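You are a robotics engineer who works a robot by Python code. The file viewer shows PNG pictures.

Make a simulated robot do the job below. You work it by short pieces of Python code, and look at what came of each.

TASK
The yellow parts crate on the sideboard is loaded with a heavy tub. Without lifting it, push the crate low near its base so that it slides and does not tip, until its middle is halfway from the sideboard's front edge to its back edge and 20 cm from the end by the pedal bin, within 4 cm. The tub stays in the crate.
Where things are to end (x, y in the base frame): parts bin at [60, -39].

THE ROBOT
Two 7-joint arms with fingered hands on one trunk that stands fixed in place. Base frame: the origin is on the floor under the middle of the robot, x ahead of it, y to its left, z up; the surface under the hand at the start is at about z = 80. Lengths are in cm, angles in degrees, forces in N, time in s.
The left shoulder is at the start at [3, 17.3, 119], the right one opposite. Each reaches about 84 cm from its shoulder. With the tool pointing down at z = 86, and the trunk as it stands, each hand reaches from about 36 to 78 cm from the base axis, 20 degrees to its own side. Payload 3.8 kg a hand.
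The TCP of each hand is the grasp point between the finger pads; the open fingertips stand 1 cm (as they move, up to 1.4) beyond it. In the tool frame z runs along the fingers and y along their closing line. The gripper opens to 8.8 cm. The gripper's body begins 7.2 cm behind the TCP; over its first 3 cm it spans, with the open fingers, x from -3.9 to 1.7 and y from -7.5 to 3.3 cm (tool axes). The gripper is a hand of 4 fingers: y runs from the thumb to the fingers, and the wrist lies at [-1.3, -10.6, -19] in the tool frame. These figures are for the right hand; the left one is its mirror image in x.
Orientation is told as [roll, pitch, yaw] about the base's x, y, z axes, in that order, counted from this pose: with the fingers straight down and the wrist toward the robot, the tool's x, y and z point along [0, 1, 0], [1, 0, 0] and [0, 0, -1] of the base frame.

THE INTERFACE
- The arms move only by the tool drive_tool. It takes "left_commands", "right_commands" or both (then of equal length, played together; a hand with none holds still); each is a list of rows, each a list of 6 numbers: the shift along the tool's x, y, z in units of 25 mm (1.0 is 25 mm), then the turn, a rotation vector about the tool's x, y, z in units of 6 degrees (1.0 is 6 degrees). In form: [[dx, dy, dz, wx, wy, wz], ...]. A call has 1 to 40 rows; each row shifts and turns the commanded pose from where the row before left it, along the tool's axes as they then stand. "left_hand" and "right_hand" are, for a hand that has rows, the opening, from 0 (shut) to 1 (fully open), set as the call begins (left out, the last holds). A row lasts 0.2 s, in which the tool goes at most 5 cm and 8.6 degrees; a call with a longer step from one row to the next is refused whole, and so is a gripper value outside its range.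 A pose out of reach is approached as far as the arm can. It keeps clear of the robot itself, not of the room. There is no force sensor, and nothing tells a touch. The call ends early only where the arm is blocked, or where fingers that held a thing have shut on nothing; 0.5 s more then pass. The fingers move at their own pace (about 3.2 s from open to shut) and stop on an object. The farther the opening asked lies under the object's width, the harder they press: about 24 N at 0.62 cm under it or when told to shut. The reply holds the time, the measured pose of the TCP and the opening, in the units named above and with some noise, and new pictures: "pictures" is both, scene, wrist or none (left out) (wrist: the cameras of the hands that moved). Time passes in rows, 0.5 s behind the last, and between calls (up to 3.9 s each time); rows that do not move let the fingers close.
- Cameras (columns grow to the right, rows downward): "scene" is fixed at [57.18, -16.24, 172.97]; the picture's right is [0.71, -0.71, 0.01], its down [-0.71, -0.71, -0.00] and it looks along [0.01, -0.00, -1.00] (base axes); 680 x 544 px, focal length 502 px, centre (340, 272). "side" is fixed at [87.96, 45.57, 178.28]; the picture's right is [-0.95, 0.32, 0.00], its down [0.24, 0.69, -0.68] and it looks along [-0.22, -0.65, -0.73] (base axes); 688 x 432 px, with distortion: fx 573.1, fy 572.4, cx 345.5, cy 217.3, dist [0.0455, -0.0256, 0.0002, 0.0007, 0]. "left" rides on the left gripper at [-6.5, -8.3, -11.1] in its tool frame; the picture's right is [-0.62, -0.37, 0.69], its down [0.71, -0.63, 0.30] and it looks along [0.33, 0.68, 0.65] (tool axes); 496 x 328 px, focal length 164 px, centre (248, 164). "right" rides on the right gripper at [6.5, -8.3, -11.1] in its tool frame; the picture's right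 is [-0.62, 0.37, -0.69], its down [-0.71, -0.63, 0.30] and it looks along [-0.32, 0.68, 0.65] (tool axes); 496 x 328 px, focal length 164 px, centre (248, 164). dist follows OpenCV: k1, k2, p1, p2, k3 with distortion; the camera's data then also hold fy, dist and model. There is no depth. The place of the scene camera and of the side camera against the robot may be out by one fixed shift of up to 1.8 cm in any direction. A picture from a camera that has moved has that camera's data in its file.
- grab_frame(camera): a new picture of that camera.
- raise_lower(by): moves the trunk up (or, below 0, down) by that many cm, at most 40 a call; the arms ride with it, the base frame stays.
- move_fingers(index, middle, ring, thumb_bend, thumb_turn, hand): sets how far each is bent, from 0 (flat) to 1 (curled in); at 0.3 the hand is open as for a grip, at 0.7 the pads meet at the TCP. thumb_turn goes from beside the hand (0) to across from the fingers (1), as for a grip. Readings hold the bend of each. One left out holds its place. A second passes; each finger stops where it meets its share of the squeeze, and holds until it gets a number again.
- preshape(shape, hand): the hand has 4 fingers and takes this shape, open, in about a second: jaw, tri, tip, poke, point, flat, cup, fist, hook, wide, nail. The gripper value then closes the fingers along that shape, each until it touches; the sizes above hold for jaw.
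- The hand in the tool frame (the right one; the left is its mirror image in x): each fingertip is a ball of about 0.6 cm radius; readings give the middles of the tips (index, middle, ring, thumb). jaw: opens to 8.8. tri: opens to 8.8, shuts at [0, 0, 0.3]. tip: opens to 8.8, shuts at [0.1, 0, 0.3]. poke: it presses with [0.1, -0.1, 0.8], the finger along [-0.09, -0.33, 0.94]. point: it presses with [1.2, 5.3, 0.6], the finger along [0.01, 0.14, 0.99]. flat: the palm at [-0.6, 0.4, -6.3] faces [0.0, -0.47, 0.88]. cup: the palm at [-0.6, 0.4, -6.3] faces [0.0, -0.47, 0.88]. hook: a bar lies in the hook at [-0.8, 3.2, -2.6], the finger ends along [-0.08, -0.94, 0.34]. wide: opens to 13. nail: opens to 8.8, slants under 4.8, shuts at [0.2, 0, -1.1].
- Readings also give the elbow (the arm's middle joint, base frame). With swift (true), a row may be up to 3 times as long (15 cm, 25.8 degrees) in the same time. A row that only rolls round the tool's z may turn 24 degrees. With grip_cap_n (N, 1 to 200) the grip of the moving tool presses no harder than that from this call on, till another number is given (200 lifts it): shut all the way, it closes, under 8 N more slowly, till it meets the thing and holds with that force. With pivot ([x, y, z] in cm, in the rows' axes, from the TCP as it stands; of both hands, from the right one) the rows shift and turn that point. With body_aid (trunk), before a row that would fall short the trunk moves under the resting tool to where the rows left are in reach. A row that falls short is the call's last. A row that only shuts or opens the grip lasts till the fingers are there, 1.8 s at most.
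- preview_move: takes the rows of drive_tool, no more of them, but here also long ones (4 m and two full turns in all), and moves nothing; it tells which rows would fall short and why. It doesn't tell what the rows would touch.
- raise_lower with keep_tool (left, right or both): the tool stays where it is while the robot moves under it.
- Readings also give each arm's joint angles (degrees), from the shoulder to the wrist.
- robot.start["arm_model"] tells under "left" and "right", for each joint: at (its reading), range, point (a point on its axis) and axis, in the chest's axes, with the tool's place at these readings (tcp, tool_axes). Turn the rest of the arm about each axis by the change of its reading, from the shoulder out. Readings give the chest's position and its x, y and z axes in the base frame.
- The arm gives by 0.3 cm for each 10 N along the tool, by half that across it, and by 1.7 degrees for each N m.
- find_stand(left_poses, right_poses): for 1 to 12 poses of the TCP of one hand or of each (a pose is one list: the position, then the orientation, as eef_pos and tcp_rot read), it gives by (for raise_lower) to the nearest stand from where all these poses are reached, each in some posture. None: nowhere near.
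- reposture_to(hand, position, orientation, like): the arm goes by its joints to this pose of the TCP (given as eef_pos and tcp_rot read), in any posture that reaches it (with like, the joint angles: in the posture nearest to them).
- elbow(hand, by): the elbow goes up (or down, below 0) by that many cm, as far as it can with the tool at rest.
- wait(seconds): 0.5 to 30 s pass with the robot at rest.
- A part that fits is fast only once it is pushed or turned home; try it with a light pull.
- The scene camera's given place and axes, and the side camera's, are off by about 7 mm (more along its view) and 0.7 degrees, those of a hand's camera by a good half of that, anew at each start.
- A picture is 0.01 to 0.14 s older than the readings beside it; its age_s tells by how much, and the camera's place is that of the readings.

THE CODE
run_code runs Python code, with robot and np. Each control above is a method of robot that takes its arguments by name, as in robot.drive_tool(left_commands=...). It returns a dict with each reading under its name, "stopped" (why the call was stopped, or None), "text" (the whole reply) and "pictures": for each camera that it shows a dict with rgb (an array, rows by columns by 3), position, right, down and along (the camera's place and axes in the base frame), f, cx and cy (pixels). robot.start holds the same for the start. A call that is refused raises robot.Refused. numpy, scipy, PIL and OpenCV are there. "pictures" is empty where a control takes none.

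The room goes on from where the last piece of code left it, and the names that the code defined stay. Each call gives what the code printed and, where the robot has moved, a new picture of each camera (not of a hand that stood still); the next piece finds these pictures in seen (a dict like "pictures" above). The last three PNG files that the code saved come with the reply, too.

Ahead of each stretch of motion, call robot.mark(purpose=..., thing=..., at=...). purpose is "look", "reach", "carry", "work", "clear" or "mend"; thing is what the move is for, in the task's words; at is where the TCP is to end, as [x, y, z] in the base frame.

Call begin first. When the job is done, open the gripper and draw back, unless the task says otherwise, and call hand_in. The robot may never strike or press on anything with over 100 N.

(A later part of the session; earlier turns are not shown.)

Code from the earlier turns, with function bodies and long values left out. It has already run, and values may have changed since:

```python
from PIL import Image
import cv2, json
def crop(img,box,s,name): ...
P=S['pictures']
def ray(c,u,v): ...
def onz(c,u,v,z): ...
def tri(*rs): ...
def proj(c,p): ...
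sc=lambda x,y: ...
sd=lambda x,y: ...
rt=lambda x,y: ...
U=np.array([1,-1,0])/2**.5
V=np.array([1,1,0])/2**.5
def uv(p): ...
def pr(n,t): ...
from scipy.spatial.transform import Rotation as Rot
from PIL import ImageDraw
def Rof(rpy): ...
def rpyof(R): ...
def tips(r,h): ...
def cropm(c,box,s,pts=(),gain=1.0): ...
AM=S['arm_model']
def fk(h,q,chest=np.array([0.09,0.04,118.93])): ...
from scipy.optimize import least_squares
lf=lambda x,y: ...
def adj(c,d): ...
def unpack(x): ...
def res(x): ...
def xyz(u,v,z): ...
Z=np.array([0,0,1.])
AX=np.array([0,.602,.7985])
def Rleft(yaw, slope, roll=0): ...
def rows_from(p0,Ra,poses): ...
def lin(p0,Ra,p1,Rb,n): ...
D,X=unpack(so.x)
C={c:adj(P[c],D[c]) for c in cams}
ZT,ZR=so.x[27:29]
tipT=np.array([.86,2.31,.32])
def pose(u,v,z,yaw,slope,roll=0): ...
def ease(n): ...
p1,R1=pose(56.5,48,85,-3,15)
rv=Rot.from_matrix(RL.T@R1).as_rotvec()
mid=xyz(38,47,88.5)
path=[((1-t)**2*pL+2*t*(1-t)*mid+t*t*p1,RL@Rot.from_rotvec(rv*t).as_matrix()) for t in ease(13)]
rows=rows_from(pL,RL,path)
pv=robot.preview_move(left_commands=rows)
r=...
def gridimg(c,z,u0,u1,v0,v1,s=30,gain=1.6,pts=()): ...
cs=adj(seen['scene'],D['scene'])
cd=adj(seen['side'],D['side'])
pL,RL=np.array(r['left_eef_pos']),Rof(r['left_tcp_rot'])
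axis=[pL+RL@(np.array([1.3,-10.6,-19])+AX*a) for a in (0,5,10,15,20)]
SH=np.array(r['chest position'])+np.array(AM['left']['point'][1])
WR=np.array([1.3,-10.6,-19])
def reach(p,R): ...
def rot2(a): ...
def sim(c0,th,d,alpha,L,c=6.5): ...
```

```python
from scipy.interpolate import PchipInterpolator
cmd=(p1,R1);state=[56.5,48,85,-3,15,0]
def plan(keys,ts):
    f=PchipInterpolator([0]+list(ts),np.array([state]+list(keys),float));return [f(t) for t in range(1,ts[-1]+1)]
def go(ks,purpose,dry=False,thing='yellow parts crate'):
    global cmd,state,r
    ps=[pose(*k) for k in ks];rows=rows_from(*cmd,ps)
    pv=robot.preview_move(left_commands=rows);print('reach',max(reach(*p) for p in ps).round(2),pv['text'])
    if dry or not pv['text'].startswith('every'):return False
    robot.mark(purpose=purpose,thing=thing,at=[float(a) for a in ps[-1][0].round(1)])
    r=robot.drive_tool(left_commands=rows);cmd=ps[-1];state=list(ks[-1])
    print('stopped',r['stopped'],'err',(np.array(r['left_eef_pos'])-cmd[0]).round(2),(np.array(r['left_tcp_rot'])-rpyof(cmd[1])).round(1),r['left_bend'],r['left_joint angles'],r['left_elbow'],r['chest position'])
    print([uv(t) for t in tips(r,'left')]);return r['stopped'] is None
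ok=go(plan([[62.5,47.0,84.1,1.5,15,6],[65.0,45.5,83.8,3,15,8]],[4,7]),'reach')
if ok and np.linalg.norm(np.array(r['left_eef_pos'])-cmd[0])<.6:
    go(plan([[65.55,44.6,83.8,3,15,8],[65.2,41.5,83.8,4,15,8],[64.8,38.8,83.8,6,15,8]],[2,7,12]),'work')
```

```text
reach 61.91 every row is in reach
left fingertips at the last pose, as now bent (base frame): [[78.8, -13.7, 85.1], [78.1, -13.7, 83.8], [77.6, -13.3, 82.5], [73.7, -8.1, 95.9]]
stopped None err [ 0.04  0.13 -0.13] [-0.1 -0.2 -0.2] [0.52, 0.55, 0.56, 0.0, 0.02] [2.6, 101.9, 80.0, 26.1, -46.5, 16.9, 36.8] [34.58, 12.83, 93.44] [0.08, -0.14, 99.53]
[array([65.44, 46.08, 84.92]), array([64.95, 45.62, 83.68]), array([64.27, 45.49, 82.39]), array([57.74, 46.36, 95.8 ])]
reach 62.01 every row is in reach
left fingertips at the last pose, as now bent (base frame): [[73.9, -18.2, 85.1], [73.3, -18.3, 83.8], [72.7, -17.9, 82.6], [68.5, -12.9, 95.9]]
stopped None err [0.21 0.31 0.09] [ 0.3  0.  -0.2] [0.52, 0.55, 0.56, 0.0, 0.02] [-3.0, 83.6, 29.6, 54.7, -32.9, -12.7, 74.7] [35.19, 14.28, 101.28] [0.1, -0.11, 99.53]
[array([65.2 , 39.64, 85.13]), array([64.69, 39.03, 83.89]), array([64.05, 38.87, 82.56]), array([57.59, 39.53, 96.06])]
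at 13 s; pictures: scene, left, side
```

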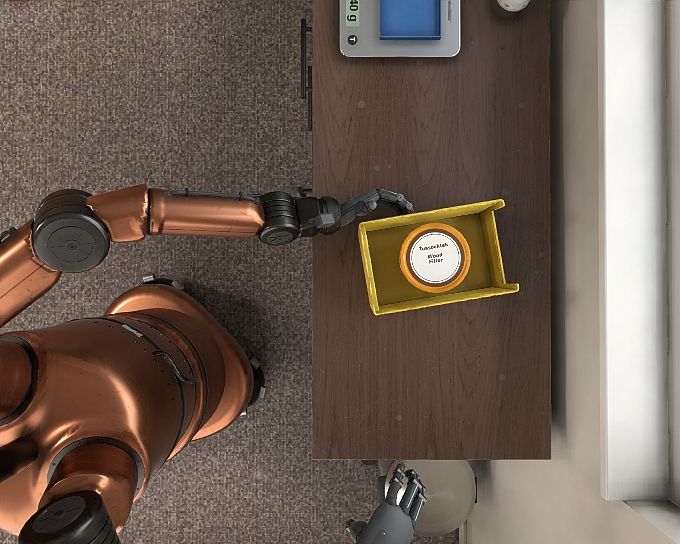

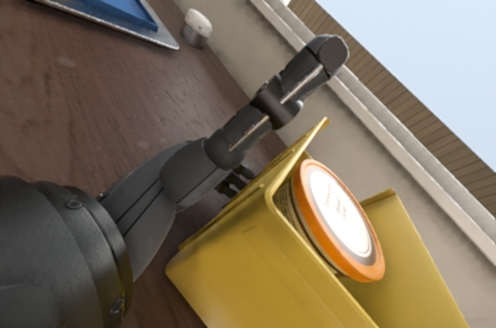

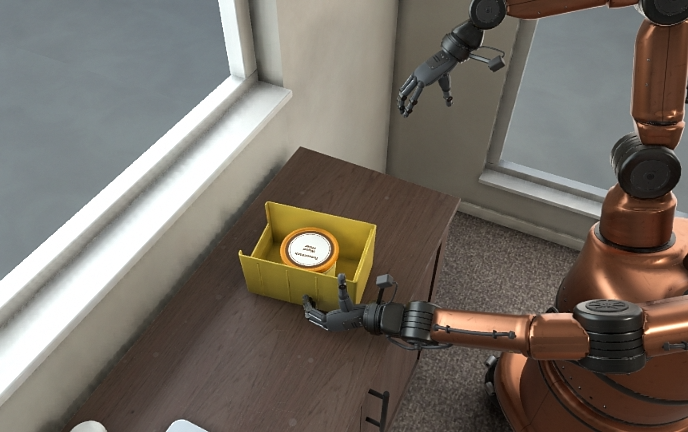

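```python
def crate(pic=None):
    c=adj(pic or robot.grab_frame(camera='scene')['pictures']['scene'],D['scene'])
    h=cv2.cvtColor(c['rgb'],cv2.COLOR_RGB2HSV)
    m=((h[...,0]>20)&(h[...,0]<35)&(h[...,1]>90)&(h[...,2]>95)).astype(np.uint8);m[:,:315]=0;m[:,552:]=0;m[:100]=0
    m=cv2.morphologyEx(m,cv2.MORPH_CLOSE,np.ones((3,3)))
    n,l,st,_=cv2.connectedComponentsWithStats(m);keep=np.isin(l,[i for i in range(1,n) if st[i,4]>60])
    ys,xs=np.nonzero(keep);hull=cv2.convexHull(np.c_[xs,ys].astype('f'))[:,0]
    q=np.array([uv(onz(c,x+.5,y+.5,ZR))[:2] for x,y in hull],'f');(cu,cv),(a,b),t=cv2.minAreaRect(q)
    if a<b:a,b,t=b,a,t-90
    t=(t+90)%180-90
    w=((h[...,1]<30)&(h[...,2]>190)).astype(np.uint8)*cv2.fillConvexPoly(np.zeros_like(m),hull.astype(int),1)
    cn=max(cv2.findContours(w,cv2.RETR_EXTERNAL,cv2.CHAIN_APPROX_NONE)[0],key=cv2.contourArea);(x,y),_=cv2.minEnclosingCircle(cn)
    print('crate',np.round([cu,cv],2),'size',np.round([a,b],2),'yaw',round(t,1),'base xy',xyz(cu,cv,0)[:2].round(1),'tub',uv(onz(c,x+.5,y+.5,X['tub'][2])))
    return np.array([cu,cv]),t
c0,t0=crate(P['scene']);c1,t1=crate(seen['scene'])
print('tips in crate frame',[(rot2(-t1)@(uv(t)[:2]-c1)).round(2) for t in tips(r,'left')])
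for c in(5,6,7,8,9):print(c,sim(c0,t0,3.2,-7.5,5.9,c))
for rel in(-4,-6,-8):
  print(rel,[(d,round(reach(*pose(*(c1+rot2(t1)@[-d+.4,7.9]),83.8,t1+rel,15,8)),2)) for d in(0,-.5,-1,-1.5,-2)])
gridimg(adj(seen['scene'],D['scene']),ZR,40,84,20,48,28).save('a.png')
cropm(adj(seen['side'],D['side']),(225,190,445,360),6,list(tips(r,'left')),1.5).save('b.png')
```

```text
crate [67.87 36.89] size [23.63 15.16] yaw -0.2 base xy [ 74.1 -21.9] tub [68.01 36.93 88.93]
crate [68.24 31.58] size [23.84 15.12] yaw 9.3 base xy [ 70.6 -25.9] tub [68.47 31.61 88.93]
tips in crate frame [array([-1.7 ,  8.45]), array([-2.3 ,  7.93]), array([-2.96,  7.87]), array([-9.23,  9.56])]
5 (array([69.3540996 , 32.51067292]), np.float64(19.229597210808965))
6 (array([69.09010165, 32.2785506 ]), np.float64(16.701602086234523))
7 (array([68.84524649, 32.0804877 ]), np.float64(14.437016028405134))
8 (array([68.62632528, 31.91617792]), np.float64(12.46890787408889))
9 (array([68.43506975, 31.78177597]), np.float64(10.788254471899547))
-4 [(0, np.float64(60.83)), (-0.5, np.float64(61.31)), (-1, np.float64(61.79)), (-1.5, np.float64(62.27)), (-2, np.float64(62.74))]
-6 [(0, np.float64(61.14)), (-0.5, np.float64(61.62)), (-1, np.float64(62.09)), (-1.5, np.float64(62.57)), (-2, np.float64(63.04))]
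-8 [(0, np.float64(61.48)), (-0.5, np.float64(61.95)), (-1, np.float64(62.43)), (-1.5, np.float64(62.9)), (-2, np.float64(63.38))]
at 13 s; pictures: a.png, b.png
```

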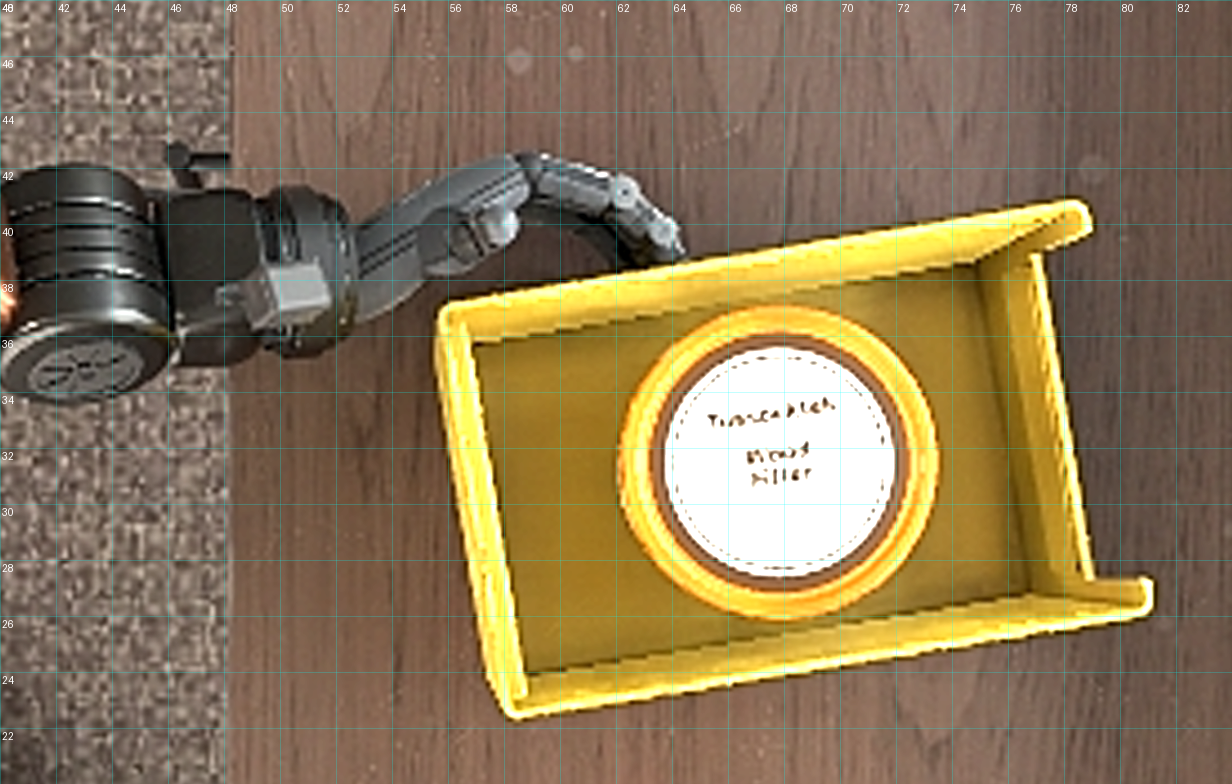

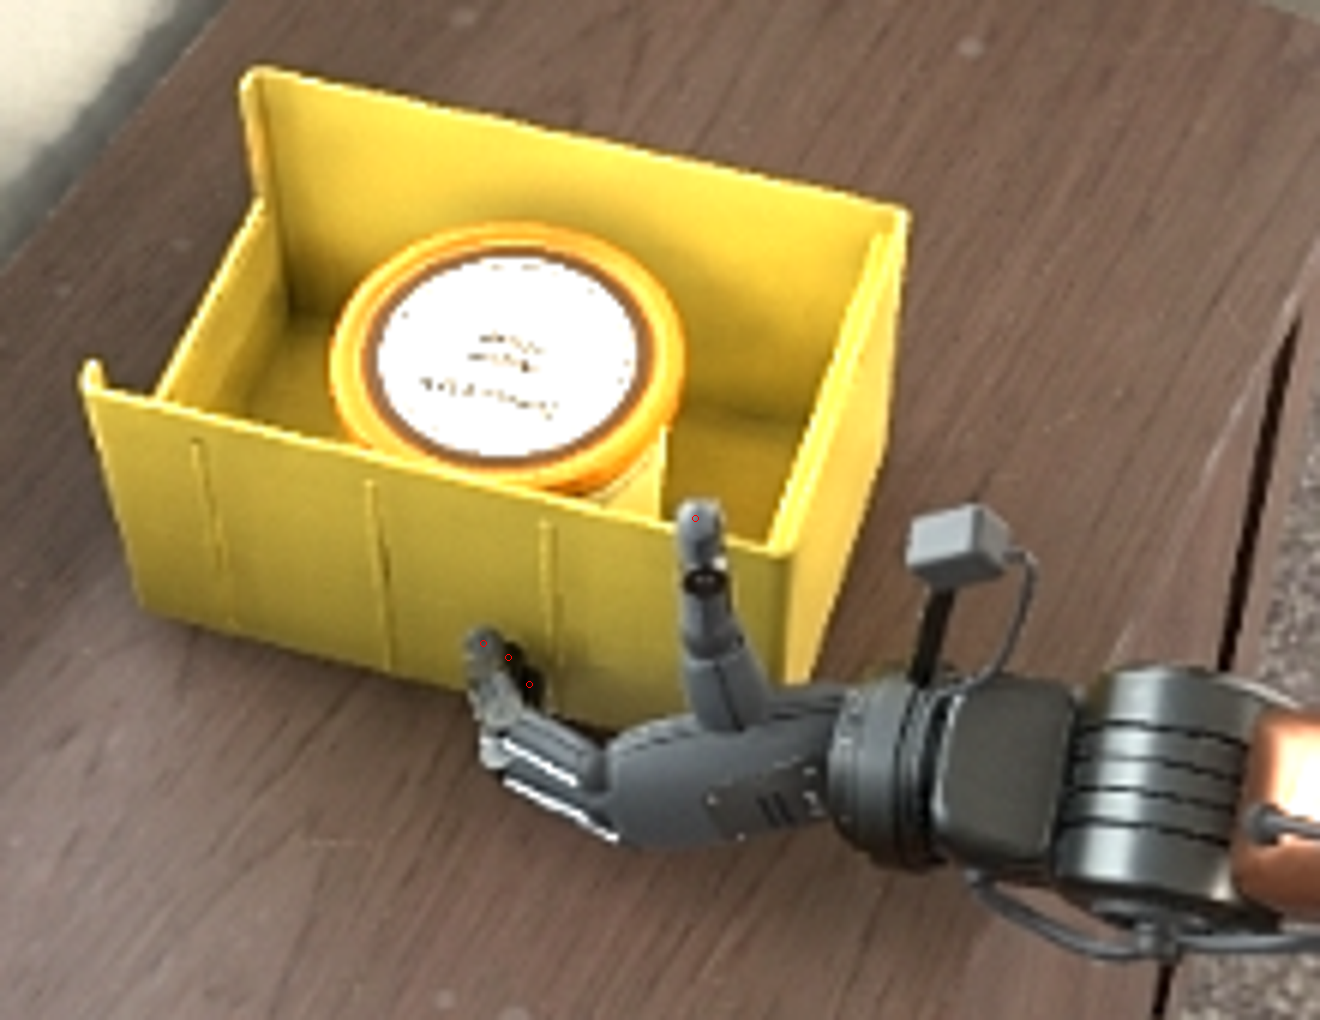

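```python
def cf(a,b,c=None,t=None):return list((c1 if c is None else c)+rot2(t1 if t is None else t)@[a,b])
k3=np.array(cf(1.4,7.7));al=np.radians(7.5);e=np.array([np.sin(al),-np.cos(al)])
ks=plan([cf(-2.0,8.55)+[83.8,5.5,15,8],cf(0.8,8.55)+[83.8,3,15,8],list(k3)+[83.8,2.6,15,8],list(k3+e*1.3)+[83.8,2,15,8],list(k3+e*8.3)+[83.8,0,15,8],list(k3+e*9)+[83.8,0,15,8]],[2,5,7,9,18,19])
print(np.array(ks).round(2)[:,:4])
go(ks,'work')
c2,t2=crate()
print('tips in crate frame',[(rot2(-t2)@(uv(t)[:2]-c2)).round(2) for t in tips(r,'left')])
```

```text
[[6.482e+01 3.933e+01 8.380e+01 5.840e+00]
 [6.488e+01 3.969e+01 8.380e+01 5.500e+00]
 [6.552e+01 3.991e+01 8.380e+01 4.760e+00]
 [6.672e+01 4.008e+01 8.380e+01 3.700e+00]
 [6.765e+01 4.015e+01 8.380e+01 3.000e+00]
 [6.810e+01 3.989e+01 8.380e+01 2.780e+00]
 [6.838e+01 3.940e+01 8.380e+01 2.600e+00]
 [6.847e+01 3.881e+01 8.380e+01 2.310e+00]
 [6.855e+01 3.811e+01 8.380e+01 2.000e+00]
 [6.864e+01 3.740e+01 8.380e+01 1.720e+00]
 [6.874e+01 3.665e+01 8.380e+01 1.430e+00]
 [6.884e+01 3.588e+01 8.380e+01 1.130e+00]
 [6.895e+01 3.508e+01 8.380e+01 8.400e-01]
 [6.905e+01 3.428e+01 8.380e+01 5.700e-01]
 [6.916e+01 3.347e+01 8.380e+01 3.400e-01]
 [6.926e+01 3.268e+01 8.380e+01 1.600e-01]
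 [6.936e+01 3.191e+01 8.380e+01 4.000e-02]
 [6.946e+01 3.117e+01 8.380e+01 0.000e+00]
 [6.955e+01 3.048e+01 8.380e+01 0.000e+00]]
reach 62.15 every row is in reach
left fingertips at the last pose, as now bent (base frame): [[71.4, -27.5, 85.1], [70.6, -27.6, 83.8], [70.1, -27.2, 82.6], [66.5, -21.7, 95.9]]
stopped None err [0.17 0.35 0.09] [ 0.  -0.1  0.2] [0.52, 0.56, 0.57, 0.0, 0.02] [-11.8, 92.3, 33.8, 40.9, -47.3, -6.6, 86.1] [33.99, 7.97, 98.46] [0.13, 0.08, 99.6]
[array([69.93, 31.29, 85.13]), array([69.19, 30.6 , 83.77]), array([68.76, 30.68, 82.65]), array([62.28, 31.93, 96.03])]
crate [68.65 22.64] size [23.87 15.22] yaw 3.9 base xy [ 64.6 -32.5] tub [68.87 22.57 88.93]
tips in crate frame [array([1.87, 8.54]), array([1.09, 7.9 ]), array([0.66, 8.01]), array([-5.72,  9.7 ])]
at 18 s; pictures: scene, left, side
```

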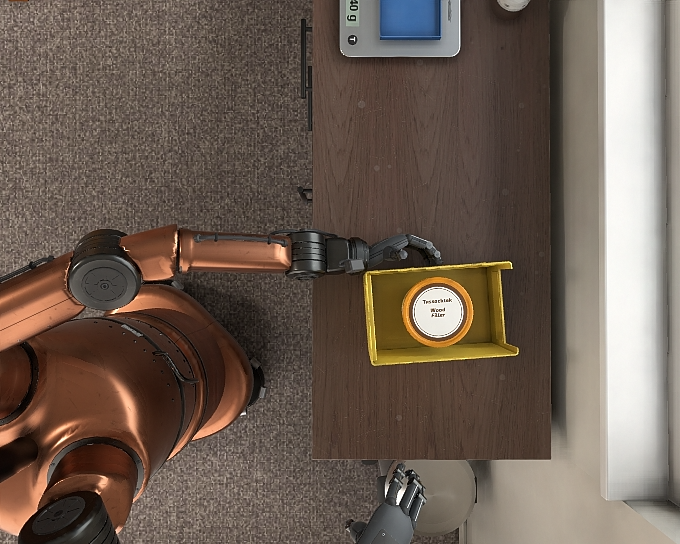

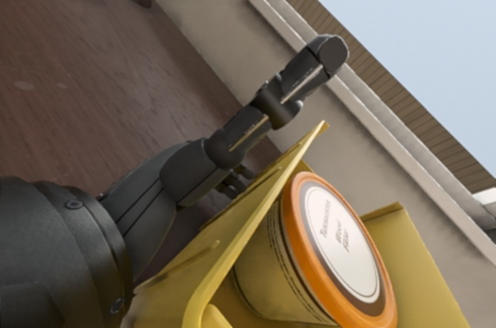

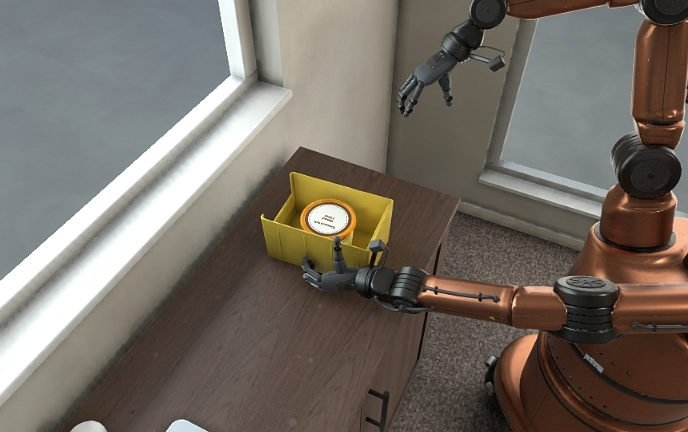

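```python
al=np.radians(5.5);e=np.array([np.sin(al),-np.cos(al)]);k=np.array(state[:2]);L=(c2[1]-14.95)/np.cos(al)
go(plan([list(k+e*.7)+[83.8,-.7,15,8],list(k+e*(L-.5))+[83.8,-5.3,15,8],list(k+e*L)+[83.8,-5.5,15,8]],[1,9,10]),'work')
c3,t3=crate()
print('tips in crate frame',[(rot2(-t3)@(uv(t)[:2]-c3)).round(2) for t in tips(r,'left')])
gridimg(adj(robot.grab_frame(camera='scene')['pictures']['scene'],D['scene']),ZR,40,86,2,34,26).save('a.png')
```

```text
reach 60.47 every row is in reach
left fingertips at the last pose, as now bent (base frame): [[66.4, -33.6, 85.1], [65.5, -33.4, 83.7], [65.2, -33.0, 82.7], [62.2, -27.2, 95.9]]
stopped None err [0.19 0.46 0.1 ] [ 0.2 -0.1 -0. ] [0.52, 0.54, 0.56, 0.0, 0.02] [-17.2, 91.6, 30.1, 44.9, -42.3, -9.1, 85.1] [33.31, 5.36, 99.72] [0.15, 0.09, 99.59]
[array([70.65, 23.63, 85.14]), array([70.12, 23.19, 83.66]), array([69.39, 23.23, 82.62]), array([63.13, 25.01, 96.06])]
crate [68.43 15.45] size [23.94 15.65] yaw -2.9 base xy [ 59.3 -37.5] tub [68.7  15.11 88.93]
tips in crate frame [array([1.8 , 8.29]), array([1.29, 7.82]), array([0.56, 7.82]), array([-5.78,  9.28])]
at 20 s; pictures: scene, left, side, a.png
```

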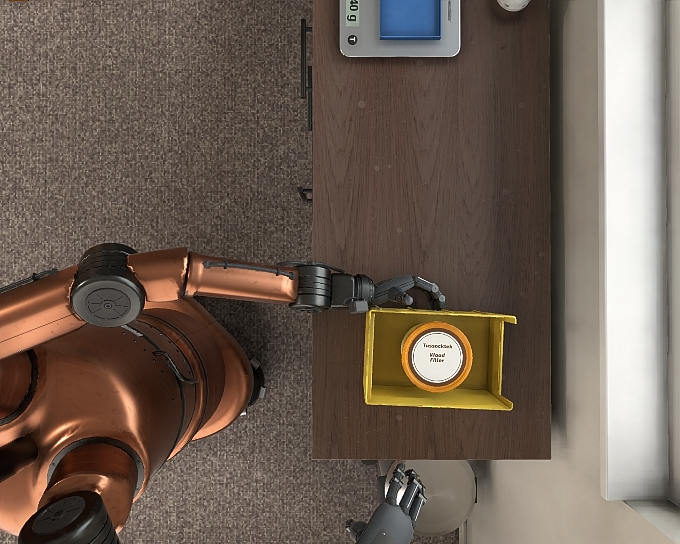

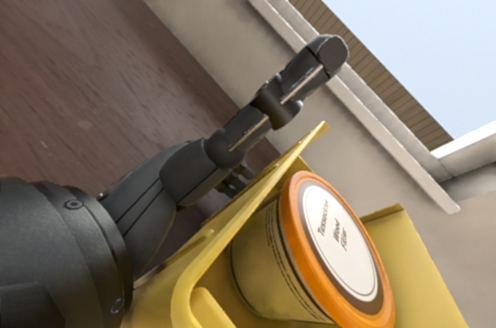

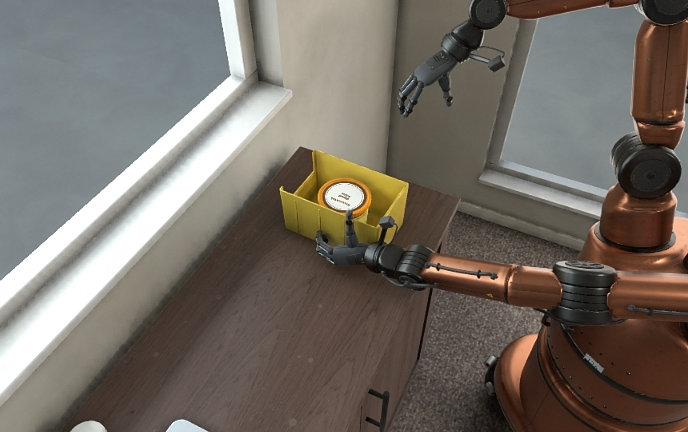

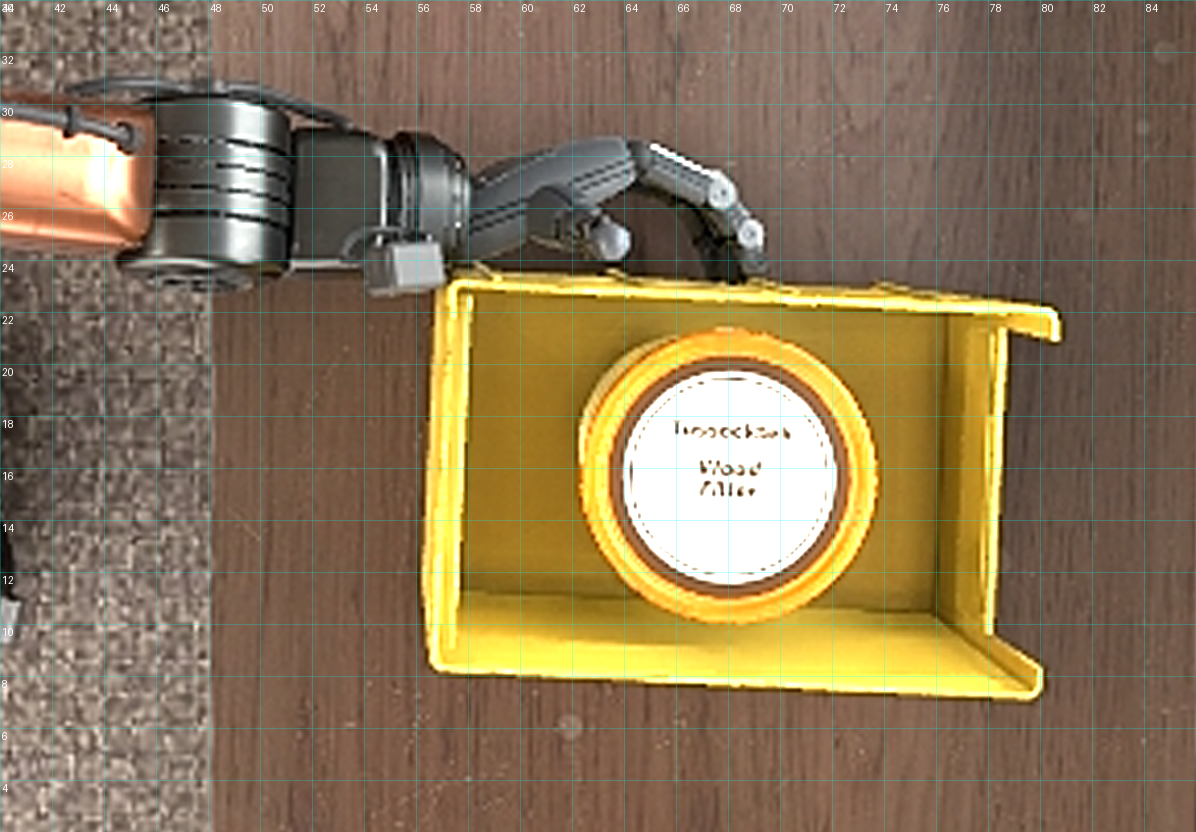

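```python
ok=go(plan([[70.0,24.3,84.0,-5.5,15,8],[65,33,88,-3,16,8]],[1,5]),'clear')
if ok:
    ks=plan([[62.5,34.5,89.8,-2,18,5],[46,39,103,8,30,-15]],[1,8]);ps=[pose(*k) for k in ks];rows=rows_from(*cmd,ps)
    pv=robot.preview_move(left_commands=rows);print(pv['text'])
    if pv['text'].startswith('every'):
        robot.mark(purpose='clear',thing='yellow parts crate',at=[float(a) for a in ps[-1][0].round(1)])
        r=robot.drive_tool(left_commands=rows,left_hand=1.0);cmd=ps[-1];state=list(ks[-1]);print(r['text'])
c4,t4=crate()
print('from front',c4[0]-uv(X['fe'])[0],'from back',uv(X['be'])[0]-c4[0],'from end',c4[1]-(uv(X['fe'])[1]+uv(X['be'])[1])/2,'goal dist',np.linalg.norm(xyz(*c4,0)[:2]-[60,-39]))
```

```text
reach 60.09 every row is in reach
left fingertips at the last pose, as now bent (base frame): [[70.0, -22.6, 89.3], [69.2, -22.4, 87.8], [68.8, -22.0, 86.8], [65.6, -16.6, 100.2]]
stopped None err [0.05 0.11 0.03] [ 0.2 -0.   0. ] [0.52, 0.58, 0.56, 0.0, 0.02] [-4.2, 78.2, 32.7, 61.4, -44.4, -8.2, 84.1] [34.63, 14.62, 104.82] [0.13, 0.05, 99.59]
[array([65.51, 33.52, 89.26]), array([64.72, 32.76, 87.99]), array([64.22, 33.06, 86.68]), array([ 58.13,  34.56, 100.31])]
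every row is in reach
left fingertips at the last pose, as now bent (base frame): [[60.8, -5.4, 104.2], [59.7, -4.8, 102.9], [59.7, -3.8, 102.0], [55.4, -4.7, 116.3]]
clock: 24.4
left_eef_pos: [58.13, -5.61, 104.28]
left_tcp_rot: [-57.5, 7.2, 13.6]
left_width: 8.17
left_shape: jaw
left_bend: [0.3, 0.3, 0.3, 0.35, 0.97]
left_fingertips: [[-0.39, 5.01, 0.22], [0.9, 5.02, 0.34], [2.29, 4.95, 0.02], [0.02, -5.01, 0.1]]
left_joint angles: [-3.5, 29.8, 19.2, 99.2, -38.8, 4.1, 82.7]
left_elbow: [22.01, 24.25, 125.05]
right_eef_pos: [40.41, -41.1, 105.85]
right_tcp_rot: [0.0, 0.0, 0.0]
right_width: 8.77
right_shape: jaw
right_bend: [0.3, 0.3, 0.3, 0.3, 0.97]
right_fingertips: [[0.49, 4.89, 0.22], [-0.93, 4.95, 0.26], [-2.31, 5.02, 0.08], [-0.03, -4.98, 0.14]]
right_joint angles: [30.9, -5.3, 1.8, 102.0, 4.8, 42.1, -38.3]
right_elbow: [3.31, -28.69, 129.88]
left joints allow a turn about the tool's z of: [150.0, -100.0]
trunk travel left (down, up): [-0.2, 58.8]
chest position: [0.07, -0.05, 99.41]
chest axes: [[1.0, 0.0, -0.0002], [0.0, 1.0, 0.0001], [0.0002, -0.0001, 1.0]]
crate [68.43 15.43] size [23.93 15.59] yaw -2.9 base xy [ 59.3 -37.5] tub [68.7  15.12 88.93]
from front 21.052586669921872 from back 22.77741333007812 from end 20.438420181274413 goal dist 1.6760836793116836
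at 24 s; pictures: scene, left, side
```

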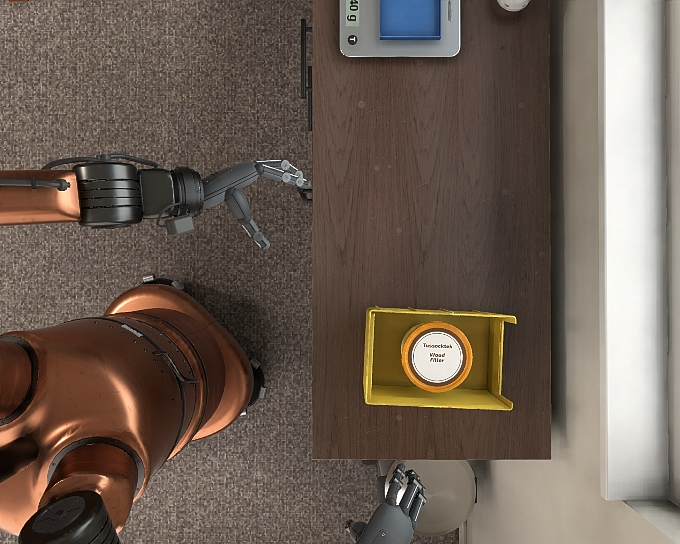

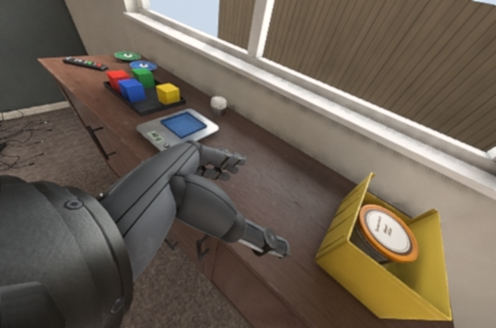

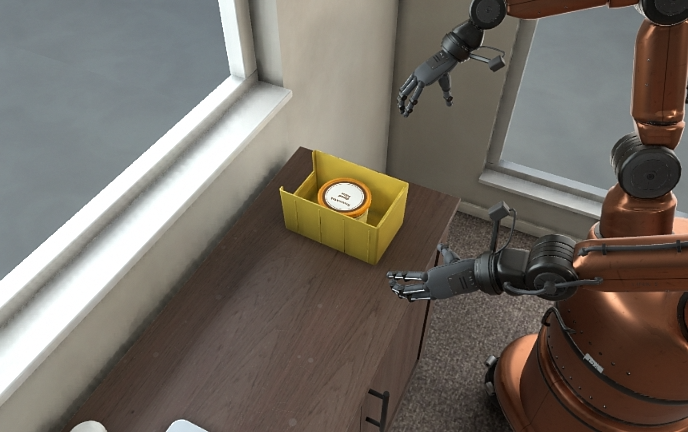

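Request:
hand_in()

```text
Handed in.
```

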